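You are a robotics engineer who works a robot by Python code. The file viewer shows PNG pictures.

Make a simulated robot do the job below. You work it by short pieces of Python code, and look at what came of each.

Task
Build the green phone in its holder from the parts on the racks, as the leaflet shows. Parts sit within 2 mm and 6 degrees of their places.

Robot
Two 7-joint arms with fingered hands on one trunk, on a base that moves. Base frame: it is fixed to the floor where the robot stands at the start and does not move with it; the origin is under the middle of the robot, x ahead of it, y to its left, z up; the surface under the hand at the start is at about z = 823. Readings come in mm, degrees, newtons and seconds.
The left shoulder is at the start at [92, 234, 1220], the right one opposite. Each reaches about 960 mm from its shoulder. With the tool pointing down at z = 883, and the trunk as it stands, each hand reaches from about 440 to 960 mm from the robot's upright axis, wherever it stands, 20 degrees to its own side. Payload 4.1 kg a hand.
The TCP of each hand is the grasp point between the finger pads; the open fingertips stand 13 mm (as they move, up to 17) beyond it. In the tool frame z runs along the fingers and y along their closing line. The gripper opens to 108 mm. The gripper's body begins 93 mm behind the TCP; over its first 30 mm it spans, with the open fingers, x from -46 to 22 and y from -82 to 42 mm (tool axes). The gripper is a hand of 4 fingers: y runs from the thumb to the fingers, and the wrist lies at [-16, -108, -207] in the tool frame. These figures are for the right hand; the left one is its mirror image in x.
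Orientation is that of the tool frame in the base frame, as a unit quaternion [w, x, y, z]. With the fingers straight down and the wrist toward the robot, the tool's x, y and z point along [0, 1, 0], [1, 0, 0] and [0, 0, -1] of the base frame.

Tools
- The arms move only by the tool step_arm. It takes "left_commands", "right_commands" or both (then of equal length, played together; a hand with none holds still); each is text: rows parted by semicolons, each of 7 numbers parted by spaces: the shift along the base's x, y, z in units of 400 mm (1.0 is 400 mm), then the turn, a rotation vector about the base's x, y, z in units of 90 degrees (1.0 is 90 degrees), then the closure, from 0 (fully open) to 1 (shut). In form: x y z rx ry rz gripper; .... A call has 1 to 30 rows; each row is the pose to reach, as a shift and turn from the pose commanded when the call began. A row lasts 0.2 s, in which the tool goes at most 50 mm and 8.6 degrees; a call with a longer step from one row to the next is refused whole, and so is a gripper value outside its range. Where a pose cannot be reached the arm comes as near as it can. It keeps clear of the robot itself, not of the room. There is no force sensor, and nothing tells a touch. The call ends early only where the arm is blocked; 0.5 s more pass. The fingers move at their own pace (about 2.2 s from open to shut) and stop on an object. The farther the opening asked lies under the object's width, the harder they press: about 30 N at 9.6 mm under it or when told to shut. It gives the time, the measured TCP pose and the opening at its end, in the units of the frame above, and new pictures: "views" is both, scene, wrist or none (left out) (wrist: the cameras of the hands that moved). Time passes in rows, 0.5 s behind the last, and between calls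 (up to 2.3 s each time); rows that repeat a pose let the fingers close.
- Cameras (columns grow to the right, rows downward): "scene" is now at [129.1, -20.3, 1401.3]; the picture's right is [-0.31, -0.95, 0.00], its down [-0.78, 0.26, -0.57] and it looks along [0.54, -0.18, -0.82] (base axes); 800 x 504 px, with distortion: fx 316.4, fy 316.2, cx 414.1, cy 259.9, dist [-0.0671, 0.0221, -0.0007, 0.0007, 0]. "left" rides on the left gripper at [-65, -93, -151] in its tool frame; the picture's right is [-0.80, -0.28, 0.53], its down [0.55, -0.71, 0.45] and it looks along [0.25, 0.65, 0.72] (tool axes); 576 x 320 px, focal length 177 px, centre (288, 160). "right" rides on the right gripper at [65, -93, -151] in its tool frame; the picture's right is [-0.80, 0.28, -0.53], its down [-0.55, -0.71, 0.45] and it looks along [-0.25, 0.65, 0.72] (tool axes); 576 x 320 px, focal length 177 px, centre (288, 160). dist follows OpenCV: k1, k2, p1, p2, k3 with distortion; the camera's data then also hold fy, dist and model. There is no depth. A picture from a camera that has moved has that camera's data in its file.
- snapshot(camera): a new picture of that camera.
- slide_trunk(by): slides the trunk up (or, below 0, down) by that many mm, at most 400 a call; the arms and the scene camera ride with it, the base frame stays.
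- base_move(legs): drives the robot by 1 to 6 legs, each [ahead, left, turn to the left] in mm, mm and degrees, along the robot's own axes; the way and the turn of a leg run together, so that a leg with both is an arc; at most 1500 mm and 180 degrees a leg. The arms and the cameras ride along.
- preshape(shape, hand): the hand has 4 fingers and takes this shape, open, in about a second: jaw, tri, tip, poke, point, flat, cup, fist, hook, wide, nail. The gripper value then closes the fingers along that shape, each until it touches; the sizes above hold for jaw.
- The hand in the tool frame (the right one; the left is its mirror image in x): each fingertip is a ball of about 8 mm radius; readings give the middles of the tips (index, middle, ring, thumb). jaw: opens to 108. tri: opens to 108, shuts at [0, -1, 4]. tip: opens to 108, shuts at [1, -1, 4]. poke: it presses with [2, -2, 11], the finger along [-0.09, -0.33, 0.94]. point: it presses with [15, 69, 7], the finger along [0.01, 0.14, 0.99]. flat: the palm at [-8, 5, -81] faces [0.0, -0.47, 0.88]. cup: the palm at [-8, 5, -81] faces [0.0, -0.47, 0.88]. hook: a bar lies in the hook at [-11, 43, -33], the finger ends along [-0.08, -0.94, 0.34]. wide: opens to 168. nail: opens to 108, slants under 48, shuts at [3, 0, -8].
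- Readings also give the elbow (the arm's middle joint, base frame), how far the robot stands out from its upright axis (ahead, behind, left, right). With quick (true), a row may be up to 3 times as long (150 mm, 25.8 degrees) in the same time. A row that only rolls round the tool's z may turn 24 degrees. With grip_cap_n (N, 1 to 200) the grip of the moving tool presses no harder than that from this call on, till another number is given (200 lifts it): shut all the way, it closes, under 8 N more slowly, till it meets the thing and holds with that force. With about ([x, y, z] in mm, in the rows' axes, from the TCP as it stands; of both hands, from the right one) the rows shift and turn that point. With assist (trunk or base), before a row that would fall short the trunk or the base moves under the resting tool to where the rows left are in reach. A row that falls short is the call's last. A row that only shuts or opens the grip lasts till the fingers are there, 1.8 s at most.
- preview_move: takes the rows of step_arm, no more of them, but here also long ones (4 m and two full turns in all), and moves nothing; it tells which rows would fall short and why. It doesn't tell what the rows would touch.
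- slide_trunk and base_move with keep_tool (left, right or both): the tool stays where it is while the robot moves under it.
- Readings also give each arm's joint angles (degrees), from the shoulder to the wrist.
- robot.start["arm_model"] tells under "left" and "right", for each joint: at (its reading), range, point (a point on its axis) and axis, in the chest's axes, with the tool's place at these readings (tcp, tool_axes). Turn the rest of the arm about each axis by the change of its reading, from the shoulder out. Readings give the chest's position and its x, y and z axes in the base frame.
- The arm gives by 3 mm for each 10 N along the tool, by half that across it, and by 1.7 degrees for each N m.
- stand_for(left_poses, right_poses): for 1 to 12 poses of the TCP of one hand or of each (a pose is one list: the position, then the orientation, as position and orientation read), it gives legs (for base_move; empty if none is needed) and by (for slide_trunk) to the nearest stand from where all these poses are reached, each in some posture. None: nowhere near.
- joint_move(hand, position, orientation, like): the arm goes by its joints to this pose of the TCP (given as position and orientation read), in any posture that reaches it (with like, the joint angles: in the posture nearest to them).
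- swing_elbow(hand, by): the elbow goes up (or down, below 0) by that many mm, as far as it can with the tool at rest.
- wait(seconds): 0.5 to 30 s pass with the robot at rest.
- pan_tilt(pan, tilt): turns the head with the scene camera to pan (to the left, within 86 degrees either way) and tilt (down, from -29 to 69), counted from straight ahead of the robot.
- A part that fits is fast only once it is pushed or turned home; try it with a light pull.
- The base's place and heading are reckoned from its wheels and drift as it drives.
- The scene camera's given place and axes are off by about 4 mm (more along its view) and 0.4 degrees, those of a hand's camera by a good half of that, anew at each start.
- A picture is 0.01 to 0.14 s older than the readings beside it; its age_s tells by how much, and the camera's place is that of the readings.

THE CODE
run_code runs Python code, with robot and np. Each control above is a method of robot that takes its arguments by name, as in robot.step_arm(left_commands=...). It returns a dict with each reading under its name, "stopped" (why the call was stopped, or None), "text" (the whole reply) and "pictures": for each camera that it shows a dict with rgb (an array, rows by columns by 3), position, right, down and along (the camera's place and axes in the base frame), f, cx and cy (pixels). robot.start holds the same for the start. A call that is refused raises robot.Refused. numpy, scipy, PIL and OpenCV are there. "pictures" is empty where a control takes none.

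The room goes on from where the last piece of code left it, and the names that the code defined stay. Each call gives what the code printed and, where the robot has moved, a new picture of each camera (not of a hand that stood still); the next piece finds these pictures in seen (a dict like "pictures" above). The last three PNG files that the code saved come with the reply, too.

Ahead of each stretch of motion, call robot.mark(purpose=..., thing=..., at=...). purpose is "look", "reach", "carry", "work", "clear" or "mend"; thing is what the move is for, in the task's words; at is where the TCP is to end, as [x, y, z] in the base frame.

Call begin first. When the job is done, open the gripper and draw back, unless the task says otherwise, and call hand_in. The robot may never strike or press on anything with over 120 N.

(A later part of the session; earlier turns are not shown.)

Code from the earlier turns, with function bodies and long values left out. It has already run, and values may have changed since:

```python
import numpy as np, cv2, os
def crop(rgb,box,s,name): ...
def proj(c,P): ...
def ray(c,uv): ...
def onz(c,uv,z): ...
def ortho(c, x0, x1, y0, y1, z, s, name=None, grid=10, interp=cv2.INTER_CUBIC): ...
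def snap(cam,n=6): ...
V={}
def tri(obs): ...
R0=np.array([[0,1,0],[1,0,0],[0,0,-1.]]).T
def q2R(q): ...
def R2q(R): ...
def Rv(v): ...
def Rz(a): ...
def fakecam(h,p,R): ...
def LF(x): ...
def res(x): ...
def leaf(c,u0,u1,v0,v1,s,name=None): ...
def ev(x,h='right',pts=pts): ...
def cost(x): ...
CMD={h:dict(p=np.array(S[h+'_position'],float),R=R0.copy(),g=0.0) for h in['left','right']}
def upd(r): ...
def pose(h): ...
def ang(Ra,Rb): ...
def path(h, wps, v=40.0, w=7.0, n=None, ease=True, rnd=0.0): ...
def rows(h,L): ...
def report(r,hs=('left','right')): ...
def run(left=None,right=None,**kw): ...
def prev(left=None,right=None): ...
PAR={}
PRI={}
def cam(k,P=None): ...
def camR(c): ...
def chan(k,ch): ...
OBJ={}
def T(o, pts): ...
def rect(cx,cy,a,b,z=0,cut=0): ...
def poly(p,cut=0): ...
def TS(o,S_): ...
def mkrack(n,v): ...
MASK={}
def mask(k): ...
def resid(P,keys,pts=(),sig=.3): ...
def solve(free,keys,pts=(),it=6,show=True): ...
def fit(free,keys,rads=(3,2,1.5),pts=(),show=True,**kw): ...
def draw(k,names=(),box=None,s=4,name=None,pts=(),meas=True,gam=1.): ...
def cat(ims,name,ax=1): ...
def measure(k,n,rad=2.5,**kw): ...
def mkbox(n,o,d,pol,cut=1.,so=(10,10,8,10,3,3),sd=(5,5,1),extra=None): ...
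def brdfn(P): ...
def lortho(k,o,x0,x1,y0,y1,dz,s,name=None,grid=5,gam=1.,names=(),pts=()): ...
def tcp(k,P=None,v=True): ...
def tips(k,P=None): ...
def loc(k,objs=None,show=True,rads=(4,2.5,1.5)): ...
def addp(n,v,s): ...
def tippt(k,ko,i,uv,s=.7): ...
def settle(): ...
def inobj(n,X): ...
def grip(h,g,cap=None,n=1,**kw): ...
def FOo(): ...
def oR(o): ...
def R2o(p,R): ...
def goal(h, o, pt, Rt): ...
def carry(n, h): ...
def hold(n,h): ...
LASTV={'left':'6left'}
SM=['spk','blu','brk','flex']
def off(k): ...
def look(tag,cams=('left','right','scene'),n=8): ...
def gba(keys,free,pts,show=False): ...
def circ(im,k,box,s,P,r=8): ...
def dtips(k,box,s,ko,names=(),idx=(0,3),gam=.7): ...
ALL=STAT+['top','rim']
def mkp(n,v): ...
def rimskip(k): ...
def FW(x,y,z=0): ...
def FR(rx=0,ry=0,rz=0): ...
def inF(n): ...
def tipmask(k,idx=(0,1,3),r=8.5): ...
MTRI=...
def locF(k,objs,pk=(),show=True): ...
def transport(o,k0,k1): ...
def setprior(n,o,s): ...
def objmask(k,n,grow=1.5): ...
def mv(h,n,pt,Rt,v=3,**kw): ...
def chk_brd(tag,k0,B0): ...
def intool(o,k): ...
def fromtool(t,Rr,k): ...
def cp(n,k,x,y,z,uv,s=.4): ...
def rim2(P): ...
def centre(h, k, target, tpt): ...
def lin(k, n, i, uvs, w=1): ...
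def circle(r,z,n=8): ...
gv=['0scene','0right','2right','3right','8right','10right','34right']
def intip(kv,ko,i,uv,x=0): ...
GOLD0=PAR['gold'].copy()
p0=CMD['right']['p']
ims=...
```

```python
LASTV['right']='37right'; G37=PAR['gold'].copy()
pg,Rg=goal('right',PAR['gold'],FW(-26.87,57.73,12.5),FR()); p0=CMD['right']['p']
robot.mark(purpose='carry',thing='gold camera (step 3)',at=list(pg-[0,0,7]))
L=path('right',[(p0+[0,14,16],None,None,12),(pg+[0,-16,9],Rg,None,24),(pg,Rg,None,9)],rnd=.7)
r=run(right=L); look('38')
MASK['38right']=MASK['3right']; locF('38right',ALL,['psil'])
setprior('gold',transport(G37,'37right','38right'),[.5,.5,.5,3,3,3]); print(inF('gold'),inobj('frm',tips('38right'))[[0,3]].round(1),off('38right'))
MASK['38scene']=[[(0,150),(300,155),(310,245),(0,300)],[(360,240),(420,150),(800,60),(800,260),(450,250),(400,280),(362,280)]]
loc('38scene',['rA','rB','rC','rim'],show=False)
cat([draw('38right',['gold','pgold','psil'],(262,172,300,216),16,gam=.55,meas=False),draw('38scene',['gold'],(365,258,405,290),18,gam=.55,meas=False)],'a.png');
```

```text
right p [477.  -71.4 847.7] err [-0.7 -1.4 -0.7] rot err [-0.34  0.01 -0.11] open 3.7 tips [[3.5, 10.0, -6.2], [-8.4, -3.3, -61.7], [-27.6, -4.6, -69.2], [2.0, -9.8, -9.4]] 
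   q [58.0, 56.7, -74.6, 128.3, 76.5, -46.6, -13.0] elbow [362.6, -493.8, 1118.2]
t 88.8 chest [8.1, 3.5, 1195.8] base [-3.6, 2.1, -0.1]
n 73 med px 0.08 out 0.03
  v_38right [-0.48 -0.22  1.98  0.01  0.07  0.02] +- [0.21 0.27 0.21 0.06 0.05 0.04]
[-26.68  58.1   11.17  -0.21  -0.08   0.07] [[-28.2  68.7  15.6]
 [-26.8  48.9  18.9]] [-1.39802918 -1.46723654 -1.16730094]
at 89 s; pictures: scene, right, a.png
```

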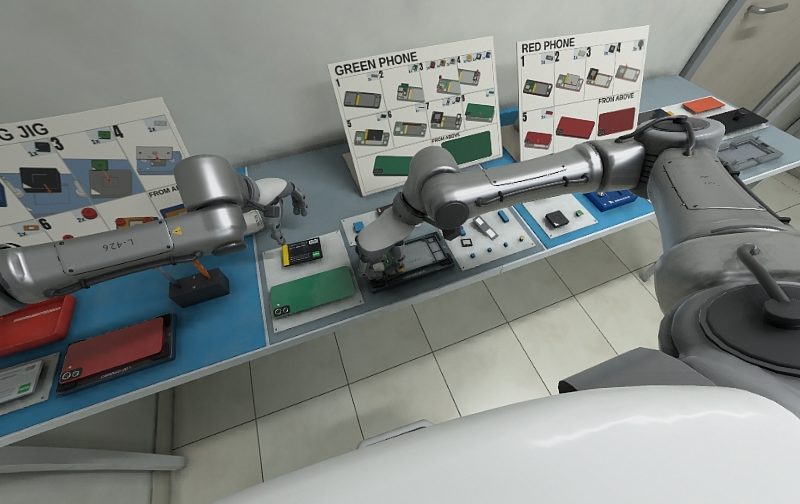

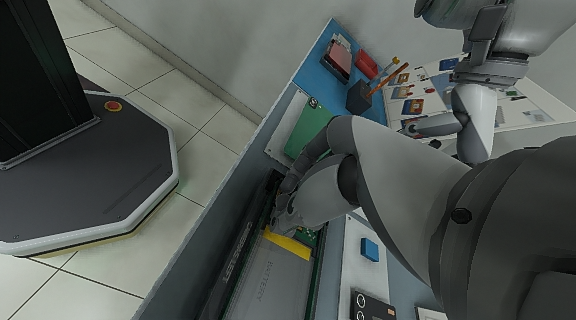

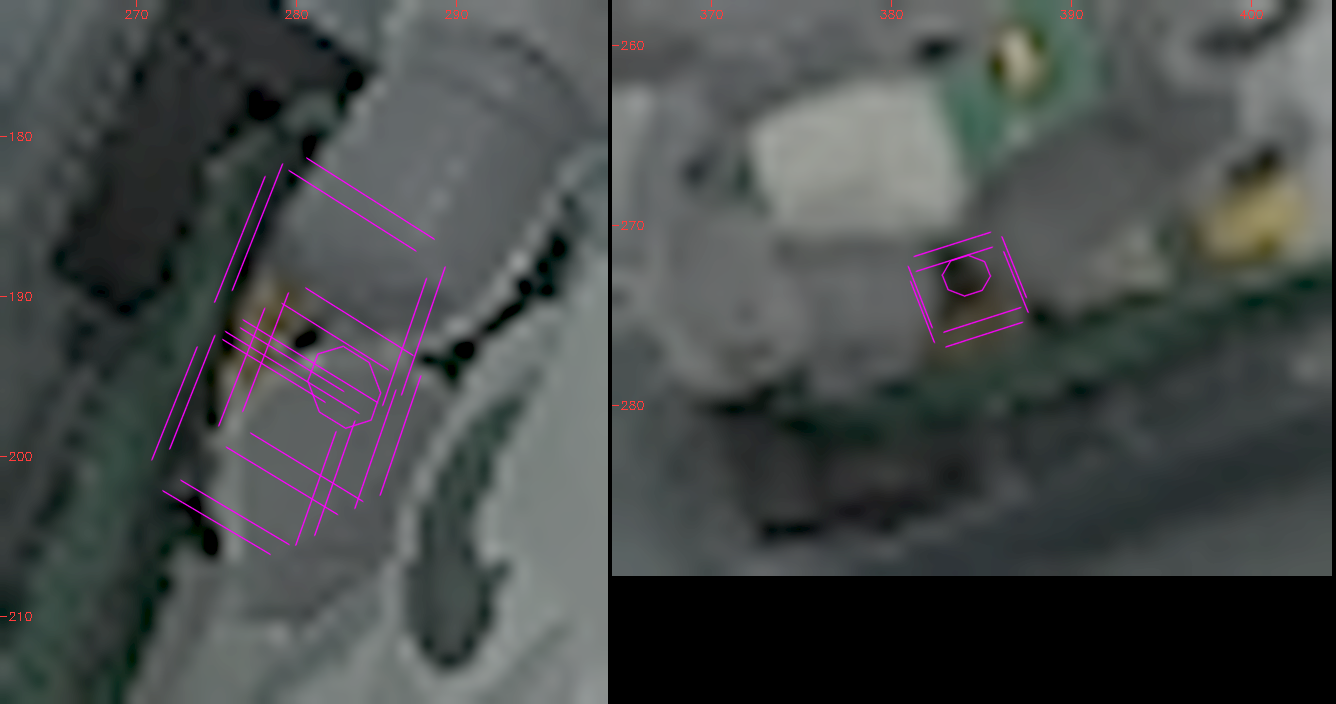

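```python
cat([draw('37right',[],(272,183,292,203),26,gam=.5),draw('38right',[],(272,183,292,203),26,gam=.5)],'a.png')
draw('38right',['rim2','stripe','pbat','rB','rA','top'],(200,140,400,320),6,'b.png',gam=.55);
```

```text
at 89 s; pictures: a.png, b.png
```

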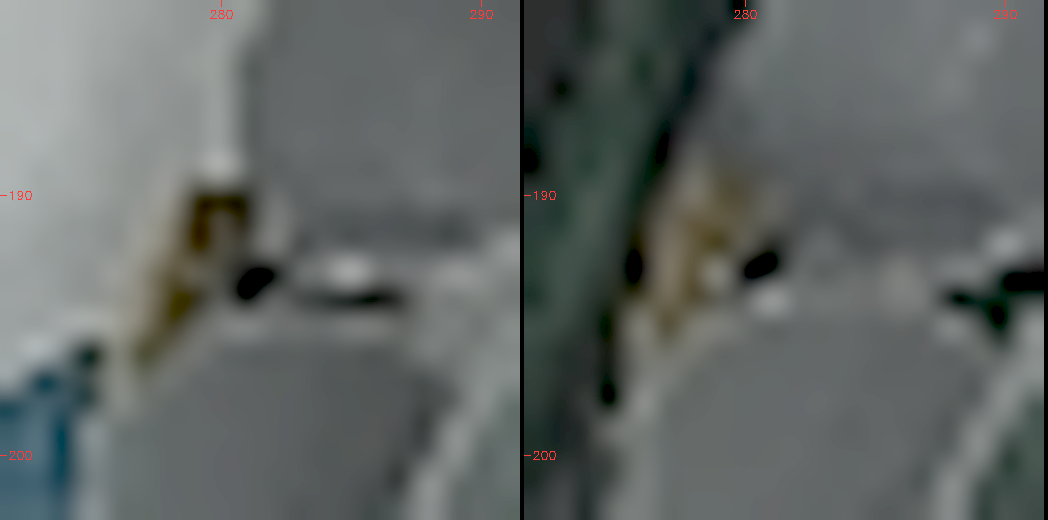

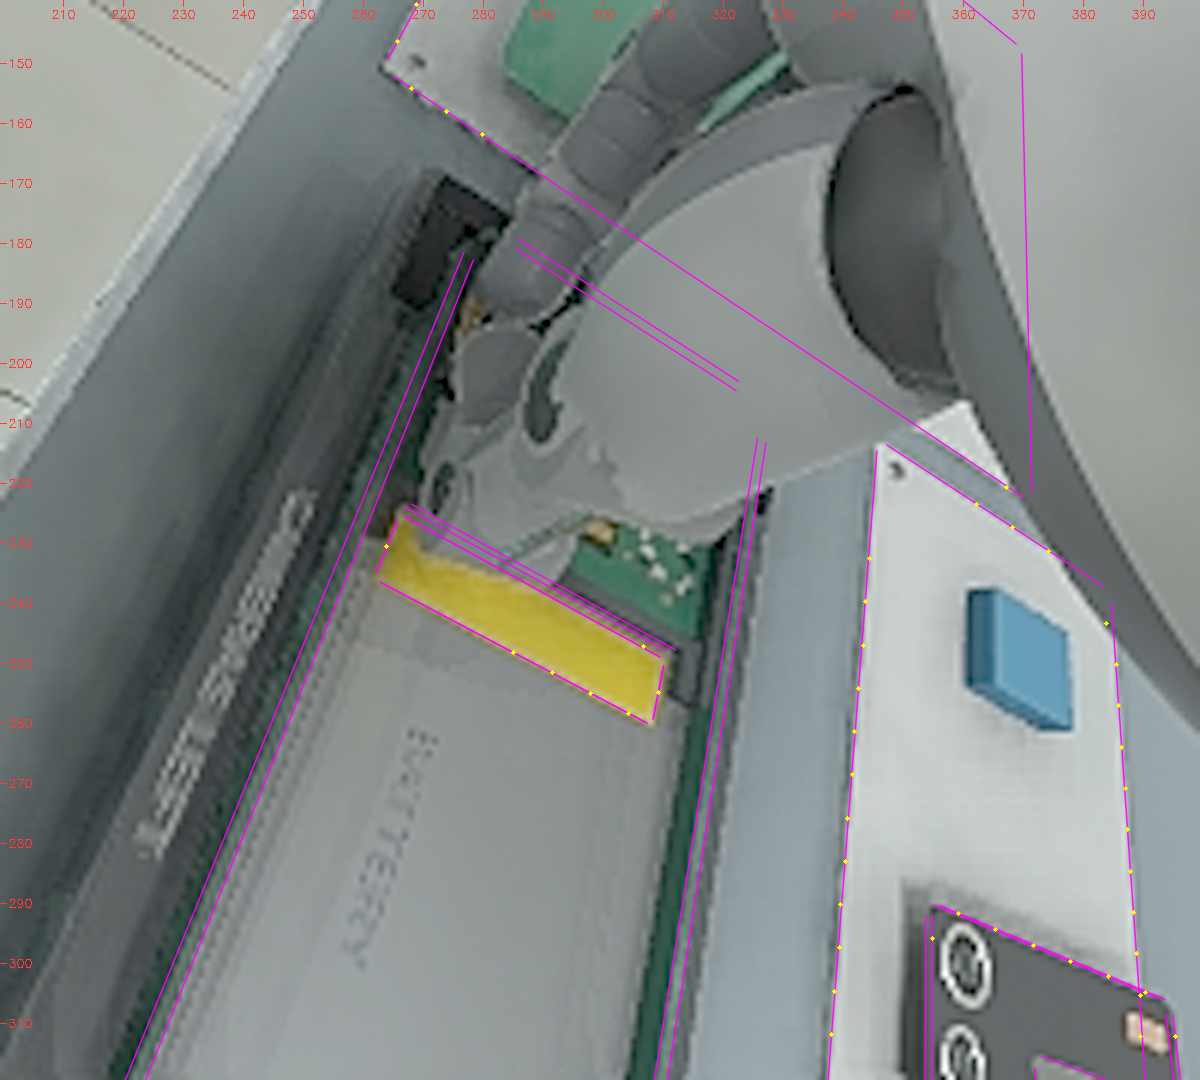

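```python
setprior('gold',np.r_[FW(-27.1,59.3,11.1),PAR['frm'][3],-7,0],[.5,.5,.5,3,3,3]); G38=PAR['gold'].copy(); LASTV['right']='38right'
pg,Rg=goal('right',PAR['gold'],FW(-26.7,57.75,5.7),FR(-2)); p0=CMD['right']['p']
r=run(right=path('right',[(p0+(pg-p0)*[1,1,.25],Rg,None,2),(pg,Rg,None,1.6)],w=4))
look('39',('right','scene'))
MASK['39right']=MASK['3right']; locF('39right',ALL,[])
setprior('gold',transport(G38,'38right','39right'),[.5,.5,.5,3,3,3]); print(inF('gold'),inobj('frm',tips('39right'))[[0,3]].round(1),off('39right'))
MASK['39scene']=MASK['38scene']; loc('39scene',['rA','rB','rC','rim'],show=False)
cat([draw('39right',['gold'],(270,180,294,206),22,gam=.5,meas=False),draw('39scene',['gold'],(365,258,405,290),18,gam=.55,meas=False)],'a.png');
```

```text
right p [476.5 -73.6 845.2] err [-1.7 -2.2  2.3] rot err [-0.07  0.32  0.14] open 2.4 tips [[2.7, 8.4, -6.0], [-8.4, -3.3, -61.7], [-27.6, -4.6, -69.2], [2.0, -11.0, -8.0]] 
   q [55.5, 58.3, -73.2, 127.4, 81.0, -41.8, -19.3] elbow [348.3, -503.4, 1109.7]
t 90.1 chest [8.0, 3.5, 1195.8] base [-3.6, 2.1, -0.1]
n 69 med px 0.101 out 0.03
  v_39right [ 0.94 -0.2   0.49 -0.03  0.08 -0.01] +- [0.19 0.28 0.24 0.07 0.05 0.05]
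[-27.22  58.03   7.4    0.34  -1.72   0.21] [[-27.5  65.4  12.4]
 [-26.8  45.9  12.7]] [-1.93414512 -1.19750409  0.51858101]
at 90 s; pictures: scene, right, a.png
```

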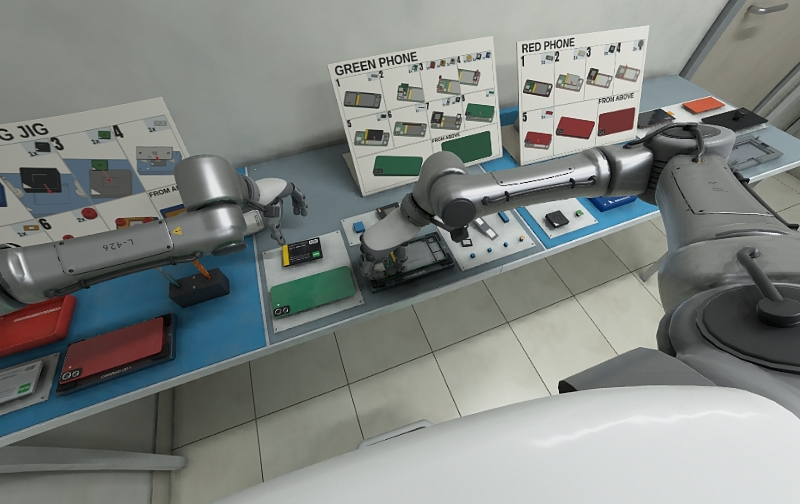

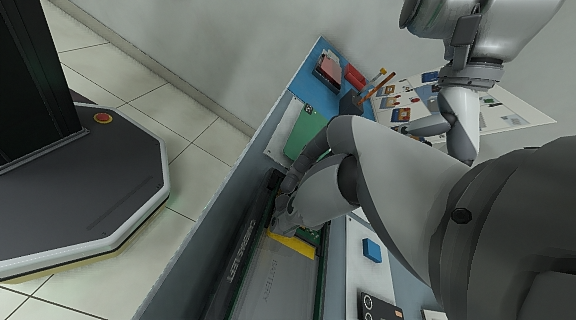

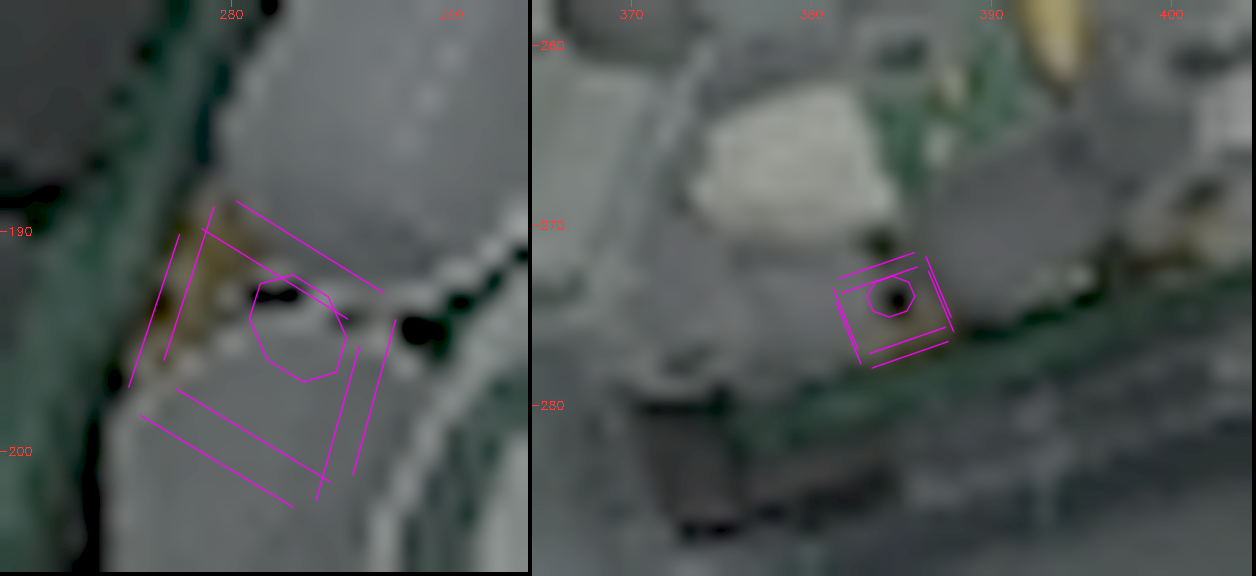

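```python
r=run(right=[(CMD['right']['p']+FR()@[.6,.4,1.0],CMD['right']['R'],1.)]*2)
r=grip('right',1-16/108)
look('40',('right','scene'))
MASK['40right']=MASK['3right']; locF('40right',ALL,[],show=False)
MASK['40scene']=MASK['38scene']; loc('40scene',['rA','rB','rC','rim'],show=False)
setprior('gold',np.r_[FW(-26.87,57.73,4.2),PAR['frm'][3],0,0],[.5,.5,.5,3,3,3])
cat([draw('40right',['gold'],(268,182,294,208),22,gam=.5,meas=False),draw('40scene',['gold'],(370,262,400,286),24,gam=.55,meas=False)],'a.png');
cat([draw('40right',[],(268,182,294,208),22,gam=.5,meas=False),draw('40scene',[],(370,262,400,286),24,gam=.55,meas=False)],'b.png');
```

```text
right p [477.6 -71.7 844.4] err [-1.2 -0.7  0.5] rot err [-0.07  0.32  0.14] open 2.4 tips [[2.7, 8.4, -6.0], [-8.4, -3.3, -61.7], [-27.6, -4.6, -69.2], [2.0, -11.0, -8.0]] 
   q [55.6, 58.1, -73.2, 127.1, 81.1, -41.9, -19.4] elbow [349.5, -503.6, 1110.7]
t 91.0 chest [8.0, 3.4, 1195.8] base [-3.6, 2.1, -0.1]
right p [477.7 -71.6 844.3] err [-1.1 -0.6  0.4] rot err [-0.07  0.32  0.14] open 14.7 tips [[2.2, 16.0, -7.9], [-9.3, -3.1, -51.8], [-27.2, -7.8, -60.4], [1.1, -15.9, -8.1]] 
   q [55.6, 58.1, -73.2, 127.1, 81.1, -41.9, -19.4] elbow [349.5, -503.6, 1110.7]
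t 92.5 chest [8.1, 3.4, 1195.8] base [-3.6, 2.1, -0.1]
at 93 s; pictures: scene, right, a.png, b.png
```

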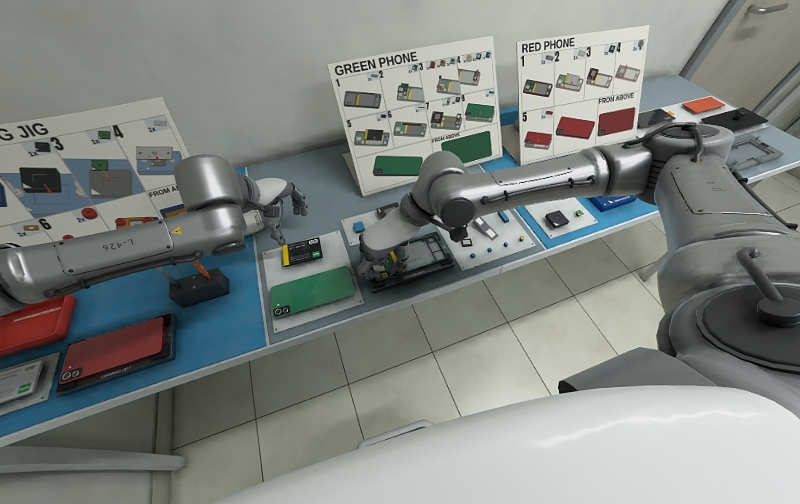

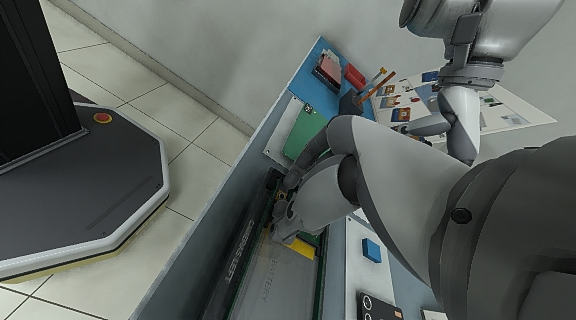

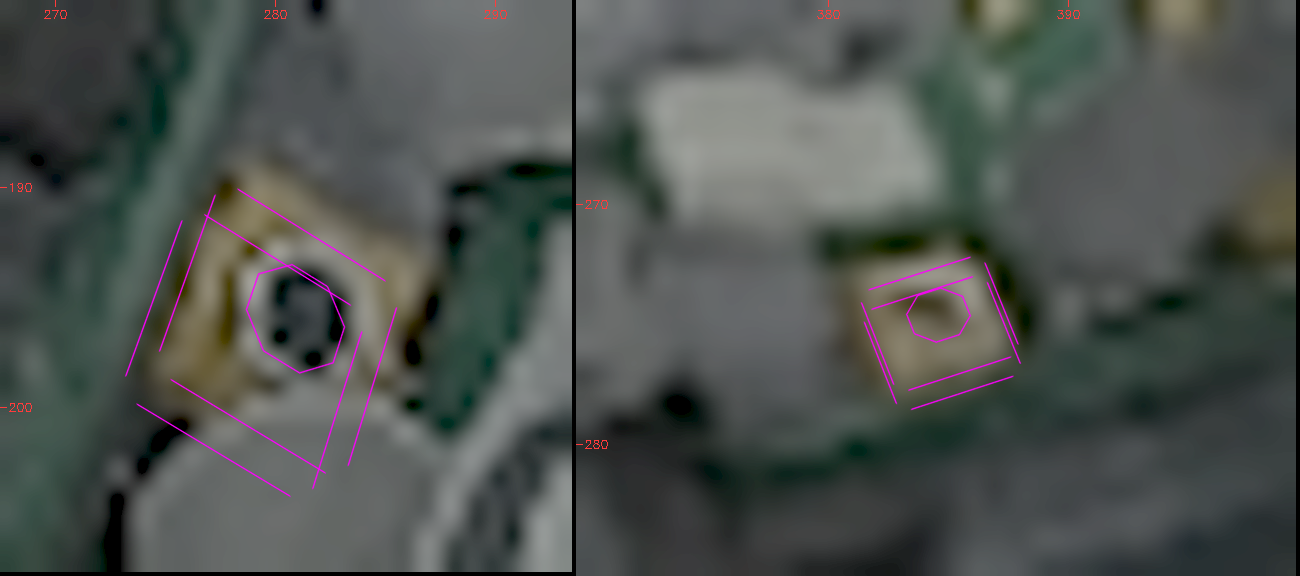

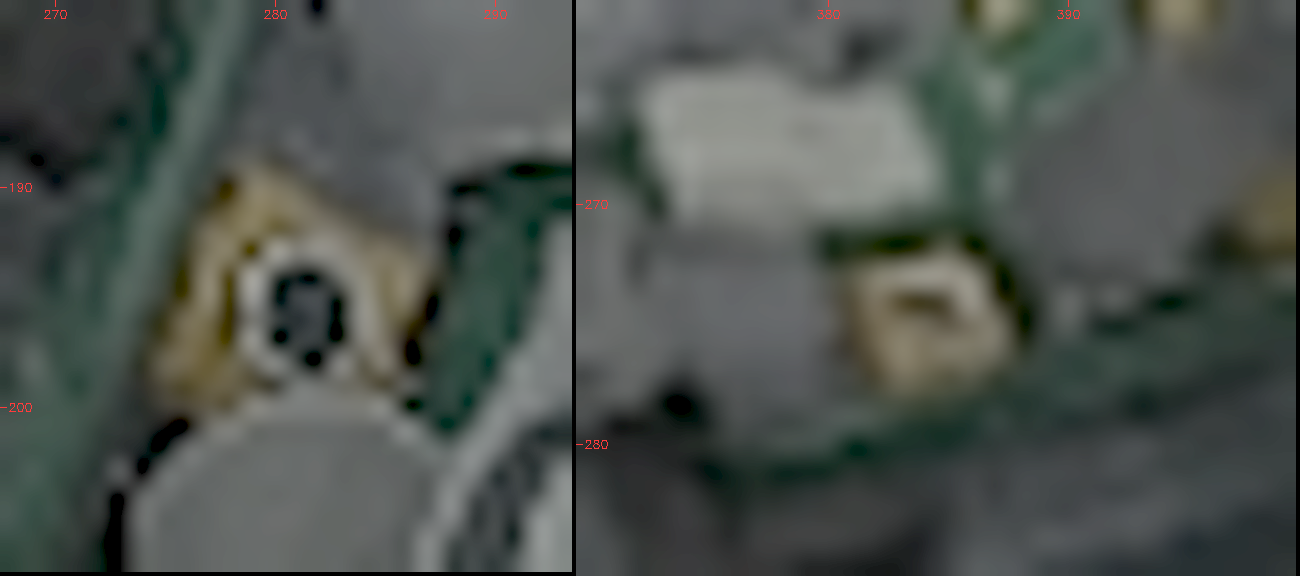

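```python
PAR['goldd']=np.array([11,11,4.2]); OBJ['gold']=(OBJ['gold'][0],[('y',1)]*8+[('L',-1)]*8)
MASK['40right']=[[(273,204),(277,200),(283,199),(290,202),(290,215),(272,215)]]; MASK['40scene']=[]
setprior('gold',np.r_[FW(-26.87,58,5),PAR['frm'][3],0,0],[1.5,1.5,1.5,6,12,12])
fit(['gold'],[('40right','gold'),('40scene','gold')],rads=(1.5,1.2),chunk=2.5,thr=2,skip=(4,5,6,7)); print(inF('gold'))
def corners(n):
    a,b,t=PAR[n+'d'][:3]; return inobj('frm',T(PAR[n],[[i*a/2,j*b/2,-t] for i in(-1,1) for j in(-1,1)])).round(1)
print(corners('gold'))
cat([draw('40right',['gold'],(268,182,294,208),22,gam=.5),draw('40scene',['gold'],(370,262,400,286),24,gam=.55)],'a.png');
```

```text
n 16 med px 0.184 out 0.0
  gold [474.17 -72.87 843.89   5.86  14.8   -3.25] +- [0.26 0.36 0.49 3.17 3.68 4.38]
[-26.99  57.46   6.13   2.51  14.8   -3.25]
[[-32.   53.    0.4]
 [-32.6  63.7   3.2]
 [-21.   53.4   1. ]
 [-21.6  64.1   3.8]]
at 93 s; pictures: a.png
```

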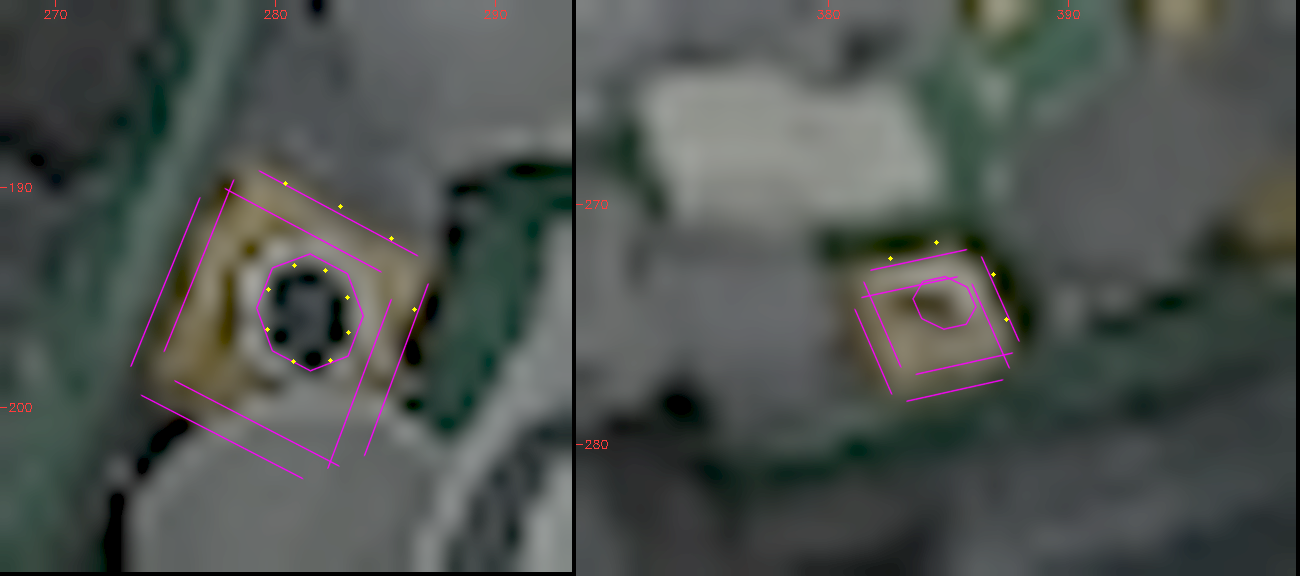

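```python
tp=inobj('frm',tips('40right')); print(tp[[0,3]].round(1))
robot.mark(purpose='work',thing='gold camera (into its pocket)',at=list(CMD['right']['p']+[0,-5,0]))
Rn=FR(-4)@FR().T@CMD['right']['R']; p,R=tcp('40right'); ti=np.array(V['40right']['st']['right_fingertips'][0])
cur=p+R@ti; new=p+(FR(-4)@FR().T@R)@ti
tgt=FW(-26.5,62.0+5.6,12.0); pn=CMD['right']['p']+(tgt-new); print(pn-CMD['right']['p'])
p0=CMD['right']['p']
r=run(right=path('right',[(p0+(pn-p0)*[1,.3,1],Rn,None,2),(pn,Rn,None,1.2)],w=3))
look('41',('right','scene')); MASK['41right']=MASK['3right']; locF('41right',ALL,[],show=False)
MASK['41scene']=MASK['38scene']; loc('41scene',['rA','rB','rC','rim'],show=False); print(inobj('frm',tips('41right'))[[0,3]].round(1))
setprior('gold',np.r_[FW(-26.87,57.73,4.2),PAR['frm'][3],0,0],[.5,.5,.5,3,3,3])
cat([draw('41right',['gold'],(268,178,294,204),22,gam=.5,meas=False),draw('41scene',['gold'],(370,262,400,286),24,gam=.55,meas=False)],'a.png');
```

```text
[[-26.1  73.6  14.5]
 [-25.   41.8  11.9]]
[-0.04992643 -6.60467138 -1.43233361]
right p [476.  -78.7 843.3] err [-2.7 -1.1  0.8] rot err [-0.08  0.22  0.12] open 16.1 tips [[2.2, 16.0, -7.9], [-8.7, -3.9, -50.7], [-27.2, -7.8, -60.4], [0.9, -16.7, -9.0]] 
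   q [56.9, 57.7, -74.3, 127.8, 78.1, -45.2, -15.9] elbow [355.6, -502.3, 1114.9]
t 94.3 chest [8.0, 3.4, 1195.8] base [-3.6, 2.1, -0.1]
[[-27.2  68.6  12. ]
 [-26.   35.8  12.5]]
at 94 s; pictures: scene, right, a.png
```

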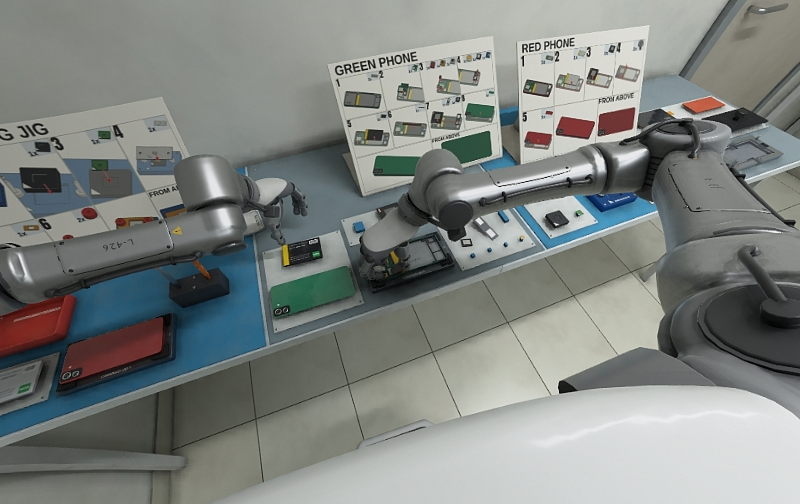

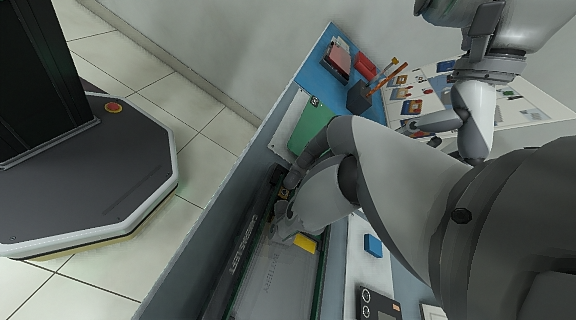

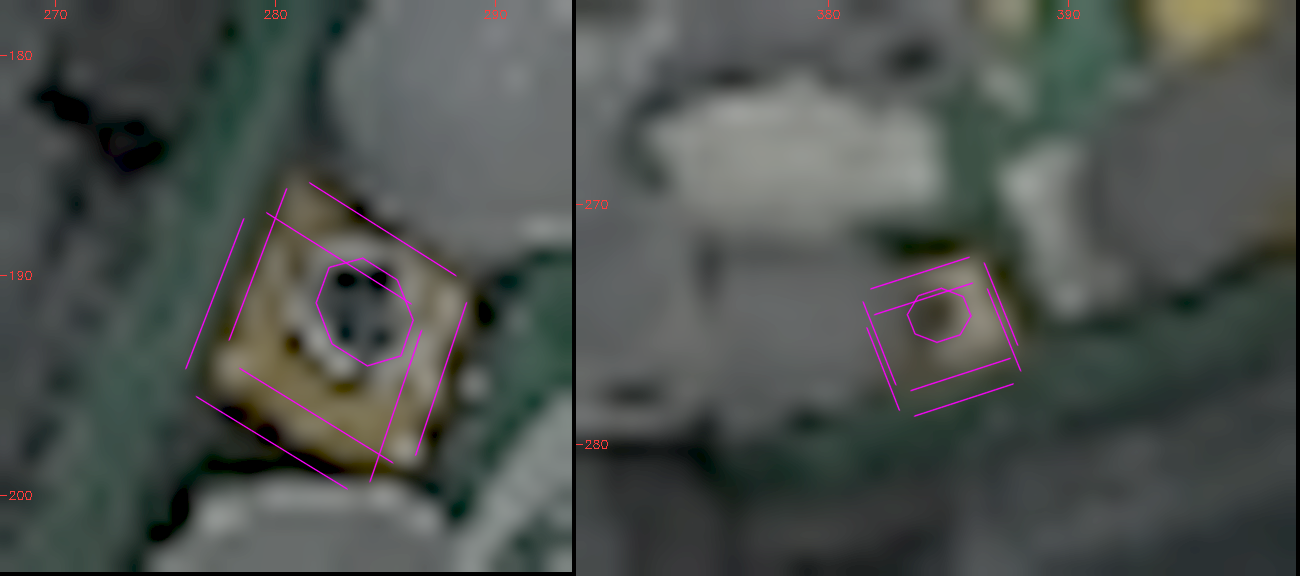

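```python
R=Rz(-8.3)@R0; pt=np.r_[PAR['sil'][:2],839.5]-R@[2.3,-.9,0]+[2.3,.7,.5]
robot.mark(purpose='reach',thing='silver camera (step 3)',at=list(pt-[0,0,12]))
p0=CMD['right']['p']
L=path('right',[(p0+[0,1.5,8],None,None,8),(p0+[6,-10,28],None,None,16),(pt+[-10,22,26],Rz(-3)@R0,1-23/108,30),(pt,R,1-23/108,12)],w=7.5,rnd=.6)
Ll=path('left',[([592,100,874],None,None)],n=len(L)//2)
prev(right=L); r=run(right=L,left=Ll); settle(); look('42')
MASK['42right']=MASK['3right']; locF('42right',ALL+SM,[])
PRI['sil']=PAR['sil'].copy(); fit(['sil','sild'],[(k,'sil') for k in['0right','2right','10right','34right','7left','8left','42right']],rads=(1.5,1.2),chunk=3,thr=3)
print(inobj('sil',tcp('42right')[0]).round(1),inobj('sil',tips('42right'))[[0,3]].round(1),off('42right'))
MASK['42left']=MTRI+[[(225,100),(300,160),(320,250),(250,255)]]; locF('42left',['rA','rB','top','rim','stripe'],['psil','pbat'])
setprior('red',np.r_[FW(25.85,73.25,3),PAR['frm'][3]-90,0,0],[1,1,1,4,4,6])
cat([draw('42right',['sil'],(262,186,292,216),16,gam=.7),draw('42left',['gold','red','psil'],(420,60,576,150),7,gam=.7,meas=False)],'a.png');
```

```text
every row is in reach
right fingertips at the last pose, as now bent (base frame): [[617.0, -370.0, 847.0], [596.0, -378.0, 891.0], [590.0, -395.0, 900.0], [584.0, -366.0, 849.0]]
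left p [590.4  99.4 874.4] err [-1.6 -0.6  0.4] rot err [0.   0.   0.16] open 70.0 tips [[-9.5, 42.8, 4.2], [9.1, 43.7, 3.6], [27.4, -7.7, -59.7], [5.1, -42.6, 2.9]] 
   q [59.5, 54.5, -77.7, 123.9, 34.7, -60.3, 64.2] elbow [370.1, 478.9, 1118.5]
right p [ 599.6 -369.4  841.5] err [-3.6 -0.7  1.5] rot err [0.17 0.15 0.11] open 21.7 tips [[2.6, 19.1, -6.6], [-8.7, -3.9, -50.7], [-27.2, -7.8, -60.4], [-0.1, -20.3, -9.0]] 
   q [30.3, 72.2, -53.0, 119.6, 29.9, -62.1, 73.9] elbow [218.1, -583.5, 1097.2]
t 98.7 chest [9.0, 2.9, 1196.0] base [-3.6, 2.1, -0.1]
n 271 med px 0.098 out 0.01
  v_42right [ 0.09  1.1   0.51  0.08  0.01 -0.04] +- [0.11 0.1  0.09 0.03 0.04 0.02]
n 81 med px 0.122 out 0.02
  sil [ 600.41 -367.02  828.17   -7.96    0.      0.01] +- [0.09 0.06 0.13 1.02 0.05 0.05]
  sild [12.58 12.76  4.16] +- [0.22 0.17 0.2 ]
[[ 0.4 -1.7 12.5]] [[ 19.5   0.8  19.1]
 [-19.9  -1.8  21.5]] [-2.69538361 -0.02097162  0.67749082]
n 234 med px 0.148 out 0.04
  v_42left [-1.74  0.11  0.32 -0.07 -0.08 -0.12] +- [0.17 0.14 0.1  0.02 0.04 0.03]
at 99 s; pictures: scene, right, left, a.png
```

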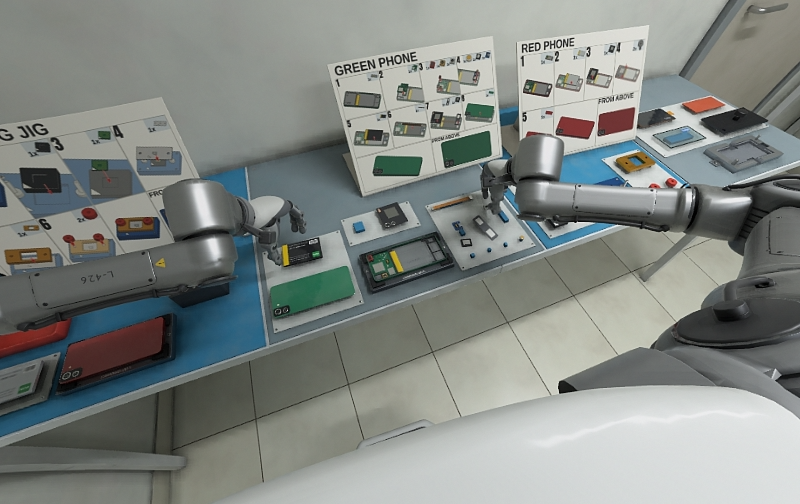

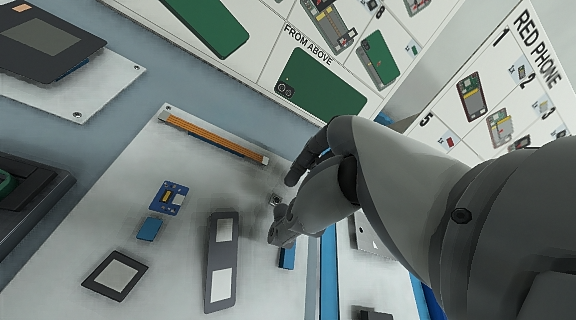

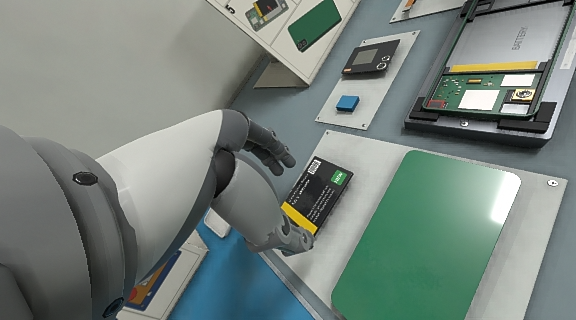

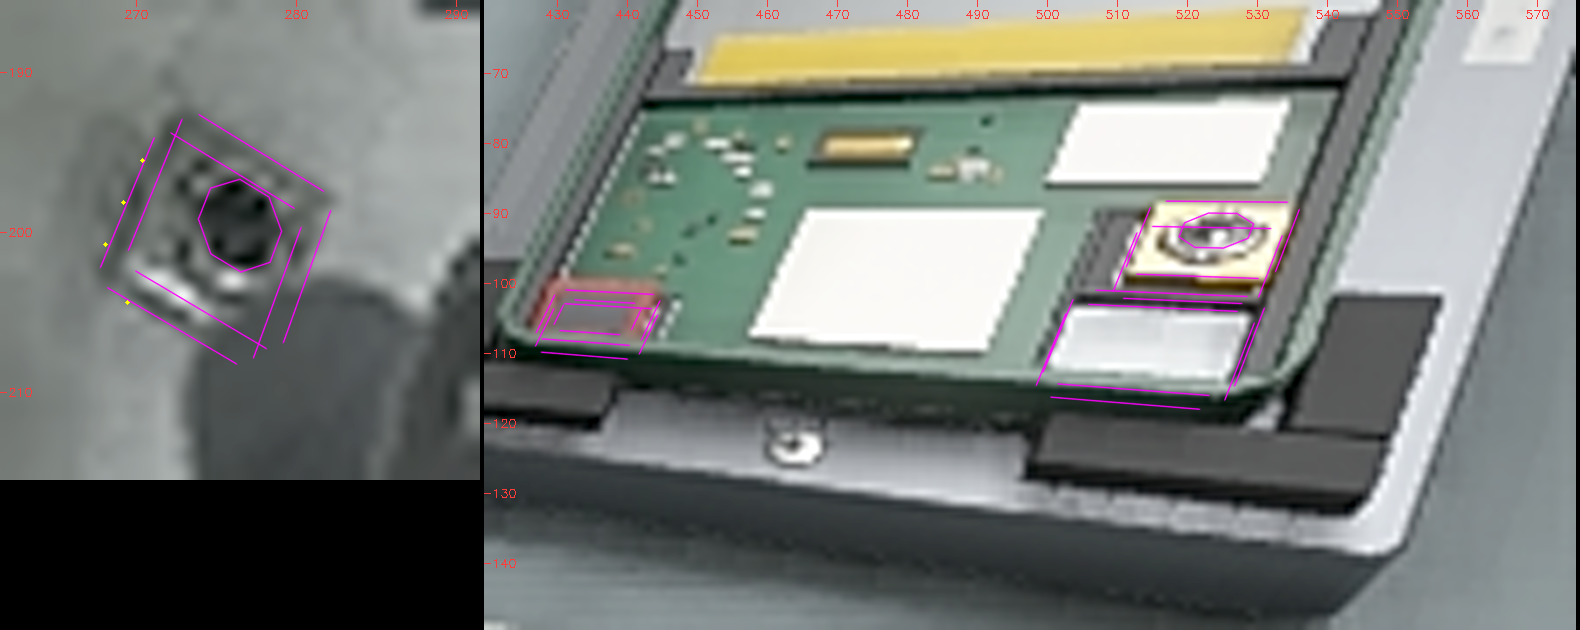

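```python
SIL0=PAR['sil'].copy(); p0=CMD['right']['p']; d=Rz(SIL0[3])@[.6,-.9,-14.6]
r=run(right=path('right',[(p0+d*[1,1,.65],None,None,5),(p0+d,None,None,3)]))
r=grip('right',1.0,5)
look('43',('right',),8); MASK['43right']=MASK['3right']; locF('43right',ALL+SM,[],show=False); print(inobj('sil',tcp('43right')[0]).round(1),inobj('sil',tips('43right'))[[0,3]].round(1))
r=run(right=path('right',[(CMD['right']['p']+[0,0,9],None,None)],v=4.5))
look('44',('right',),8); MASK['44right']=MASK['3right']; locF('44right',ALL+SM,[],show=False)
ims=[draw('43right',['sil'],(270,180,298,210),16,gam=.6,meas=False)]
PAR['sil']=transport(SIL0,'43right','44right'); ims+=[draw('44right',['sil'],(270,180,298,210),16,gam=.6,meas=False),draw('44right',[],(270,180,298,210),16,gam=.6,meas=False)]; cat(ims,'a.png');
```

```text
right p [ 601.6 -370.5  827. ] err [-2.1 -0.8  1.6] rot err [0.09 0.07 0.11] open 22.1 tips [[1.8, 18.1, -7.5], [-8.7, -3.9, -50.7], [-27.2, -7.8, -60.4], [-0.1, -20.3, -9.0]] 
   q [29.3, 70.9, -53.3, 117.9, 28.2, -60.9, 73.8] elbow [218.3, -582.3, 1087.7]
t 100.6 chest [8.8, 3.1, 1196.0] base [-3.6, 2.1, -0.1]
right p [ 601.5 -370.7  826.9] err [-2.2 -1.   1.5] rot err [0.09 0.07 0.11] open 6.7 tips [[3.3, 10.6, -8.1], [-8.9, -3.5, -56.0], [-26.3, -6.7, -64.5], [2.5, -12.0, -8.6]] 
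   q [29.3, 70.9, -53.3, 117.9, 28.2, -60.9, 73.8] elbow [218.9, -578.4, 1087.5]
t 102.1 chest [8.7, 3.1, 1196.0] base [-3.6, 2.1, -0.1]
[[ 1.8 -2.7 -2.3]] [[ 12.4   0.5   5.8]
 [-10.2  -0.2   6.3]]
right p [ 600.7 -369.6  834.3] err [-3.   0.1 -0.1] rot err [0.17 0.15 0.11] open 5.8 tips [[3.3, 11.5, -5.9], [-9.3, -4.5, -61.0], [-27.5, -5.6, -69.2], [1.7, -11.1, -9.1]] 
   q [29.8, 71.4, -53.0, 118.6, 29.1, -61.6, 73.6] elbow [219.1, -579.2, 1092.7]
t 102.9 chest [9.0, 3.0, 1196.0] base [-3.6, 2.1, -0.1]
at 103 s; pictures: scene, right, a.png
```

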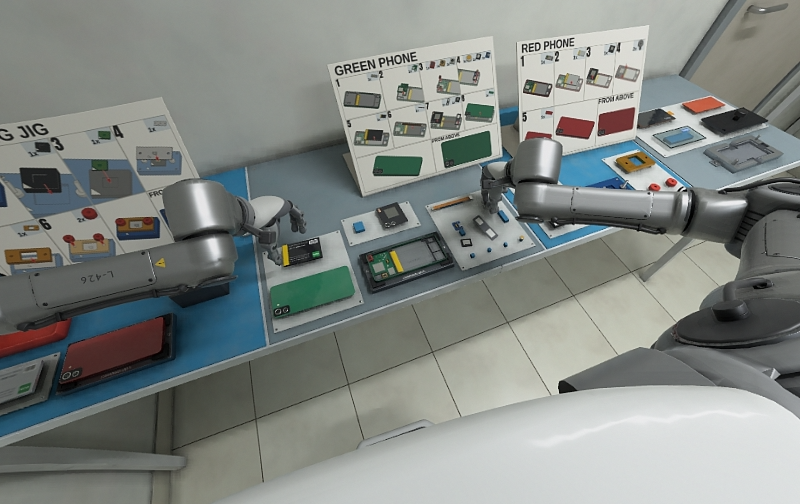

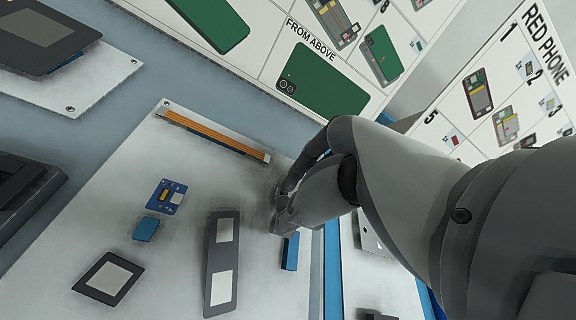

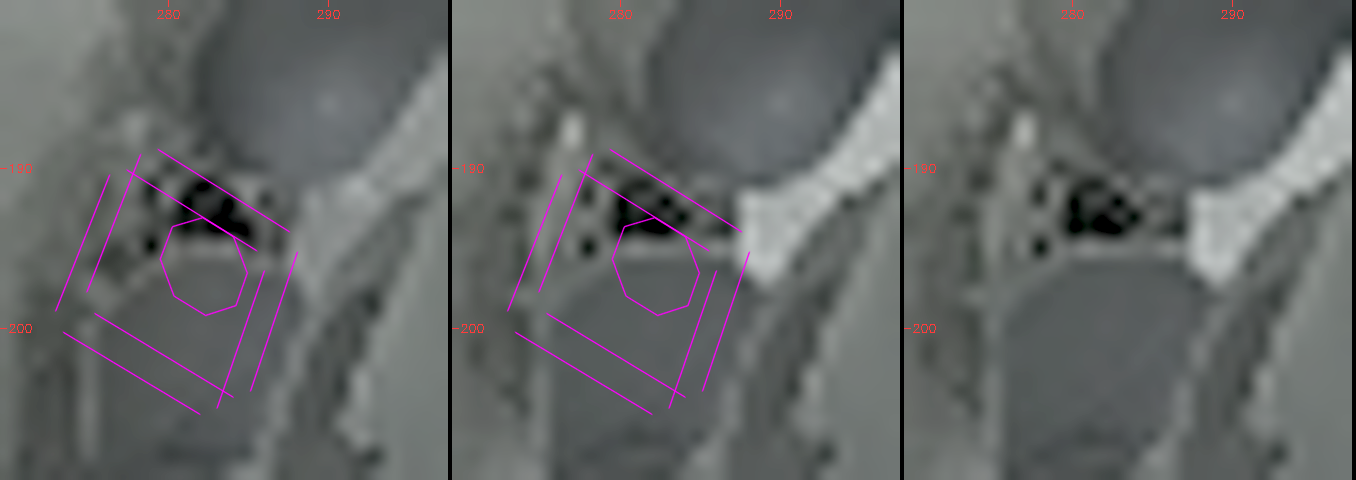

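```python
R=FR()@R0; pt=FW(-25.6,71.5,14)-R@[2.8,.8,-1.5]+[2.3,.5,.6]
robot.mark(purpose='carry',thing='silver camera (step 3)',at=list(pt-[0,0,6]))
p0=CMD['right']['p']
L=path('right',[(p0+[-4,8,22],None,None,12),(p0+[-20,50,34],None,None,24),(pt+[5,-22,12],R,None,28),(pt,R,None,10)],rnd=.7)
prev(right=L)
```

```text
every row is in reach
right fingertips at the last pose, as now bent (base frame): [[486.0, -58.0, 858.0], [471.0, -71.0, 912.0], [470.0, -89.0, 920.0], [463.0, -61.0, 860.0]]
at 103 s; pictures: scene
```

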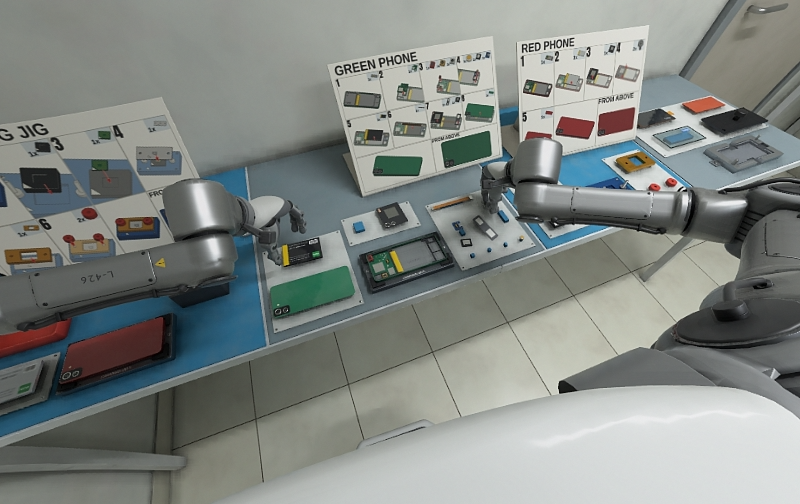

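```python
r=run(right=L); look('45')
MASK['45right']=MASK['3right']; locF('45right',ALL,['pbat'])
MASK['45left']=MASK['42left']+[[(440,0),(576,0),(576,118),(465,115),(450,80)]]; locF('45left',['rA','rB','top','rim'],[])
p,R=tcp('45right'); setprior('sil',R2o(p+R@[2.8,.8,-1.5],R@R0.T@Rv([0,10,0])),[1.5,1.5,1.5,6,8,8]); print(inF('sil'),inobj('frm',tips('45right'))[[0,3]].round(1),off('45right'))
cat([draw('45left',['sil'],(490,80,550,125),14,gam=.6,meas=False),draw('45right',['sil'],(268,180,296,210),20,gam=.55,meas=False)],'a.png');
cat([draw('45left',[],(490,80,550,125),14,gam=.6),draw('45right',[],(268,180,296,210),20,gam=.55)],'b.png');
```

```text
right p [475.7 -62.7 851.9] err [-0.7 -1.6  1. ] rot err [ 0.07  0.25 -0.18] open 7.6 tips [[2.9, 11.3, -7.5], [-8.9, -2.7, -61.6], [-27.5, -4.9, -69.4], [1.7, -12.5, -9.0]] 
   q [41.6, 37.0, -72.7, 136.9, 12.9, -103.0, 87.6] elbow [338.1, -415.8, 972.3]
t 106.8 chest [9.7, 4.4, 1195.1] base [-3.6, 2.1, -0.1]
n 118 med px 0.105 out 0.01
  v_45right [-1.27 -1.15  1.53  0.11  0.14 -0.08] +- [0.19 0.15 0.09 0.04 0.04 0.02]
n 145 med px 0.097 out 0.01
  v_45left [-1.34  0.09  0.3  -0.03  0.02 -0.08] +- [0.26 0.17 0.13 0.03 0.06 0.04]
[-24.2   72.26  14.58  -0.16   0.22  10.29] [[-13.7  72.3  20.5]
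 [-37.5  71.2  22.1]] [-0.96606013  0.34652797 -0.02956633]
at 107 s; pictures: scene, right, a.png, b.png
```

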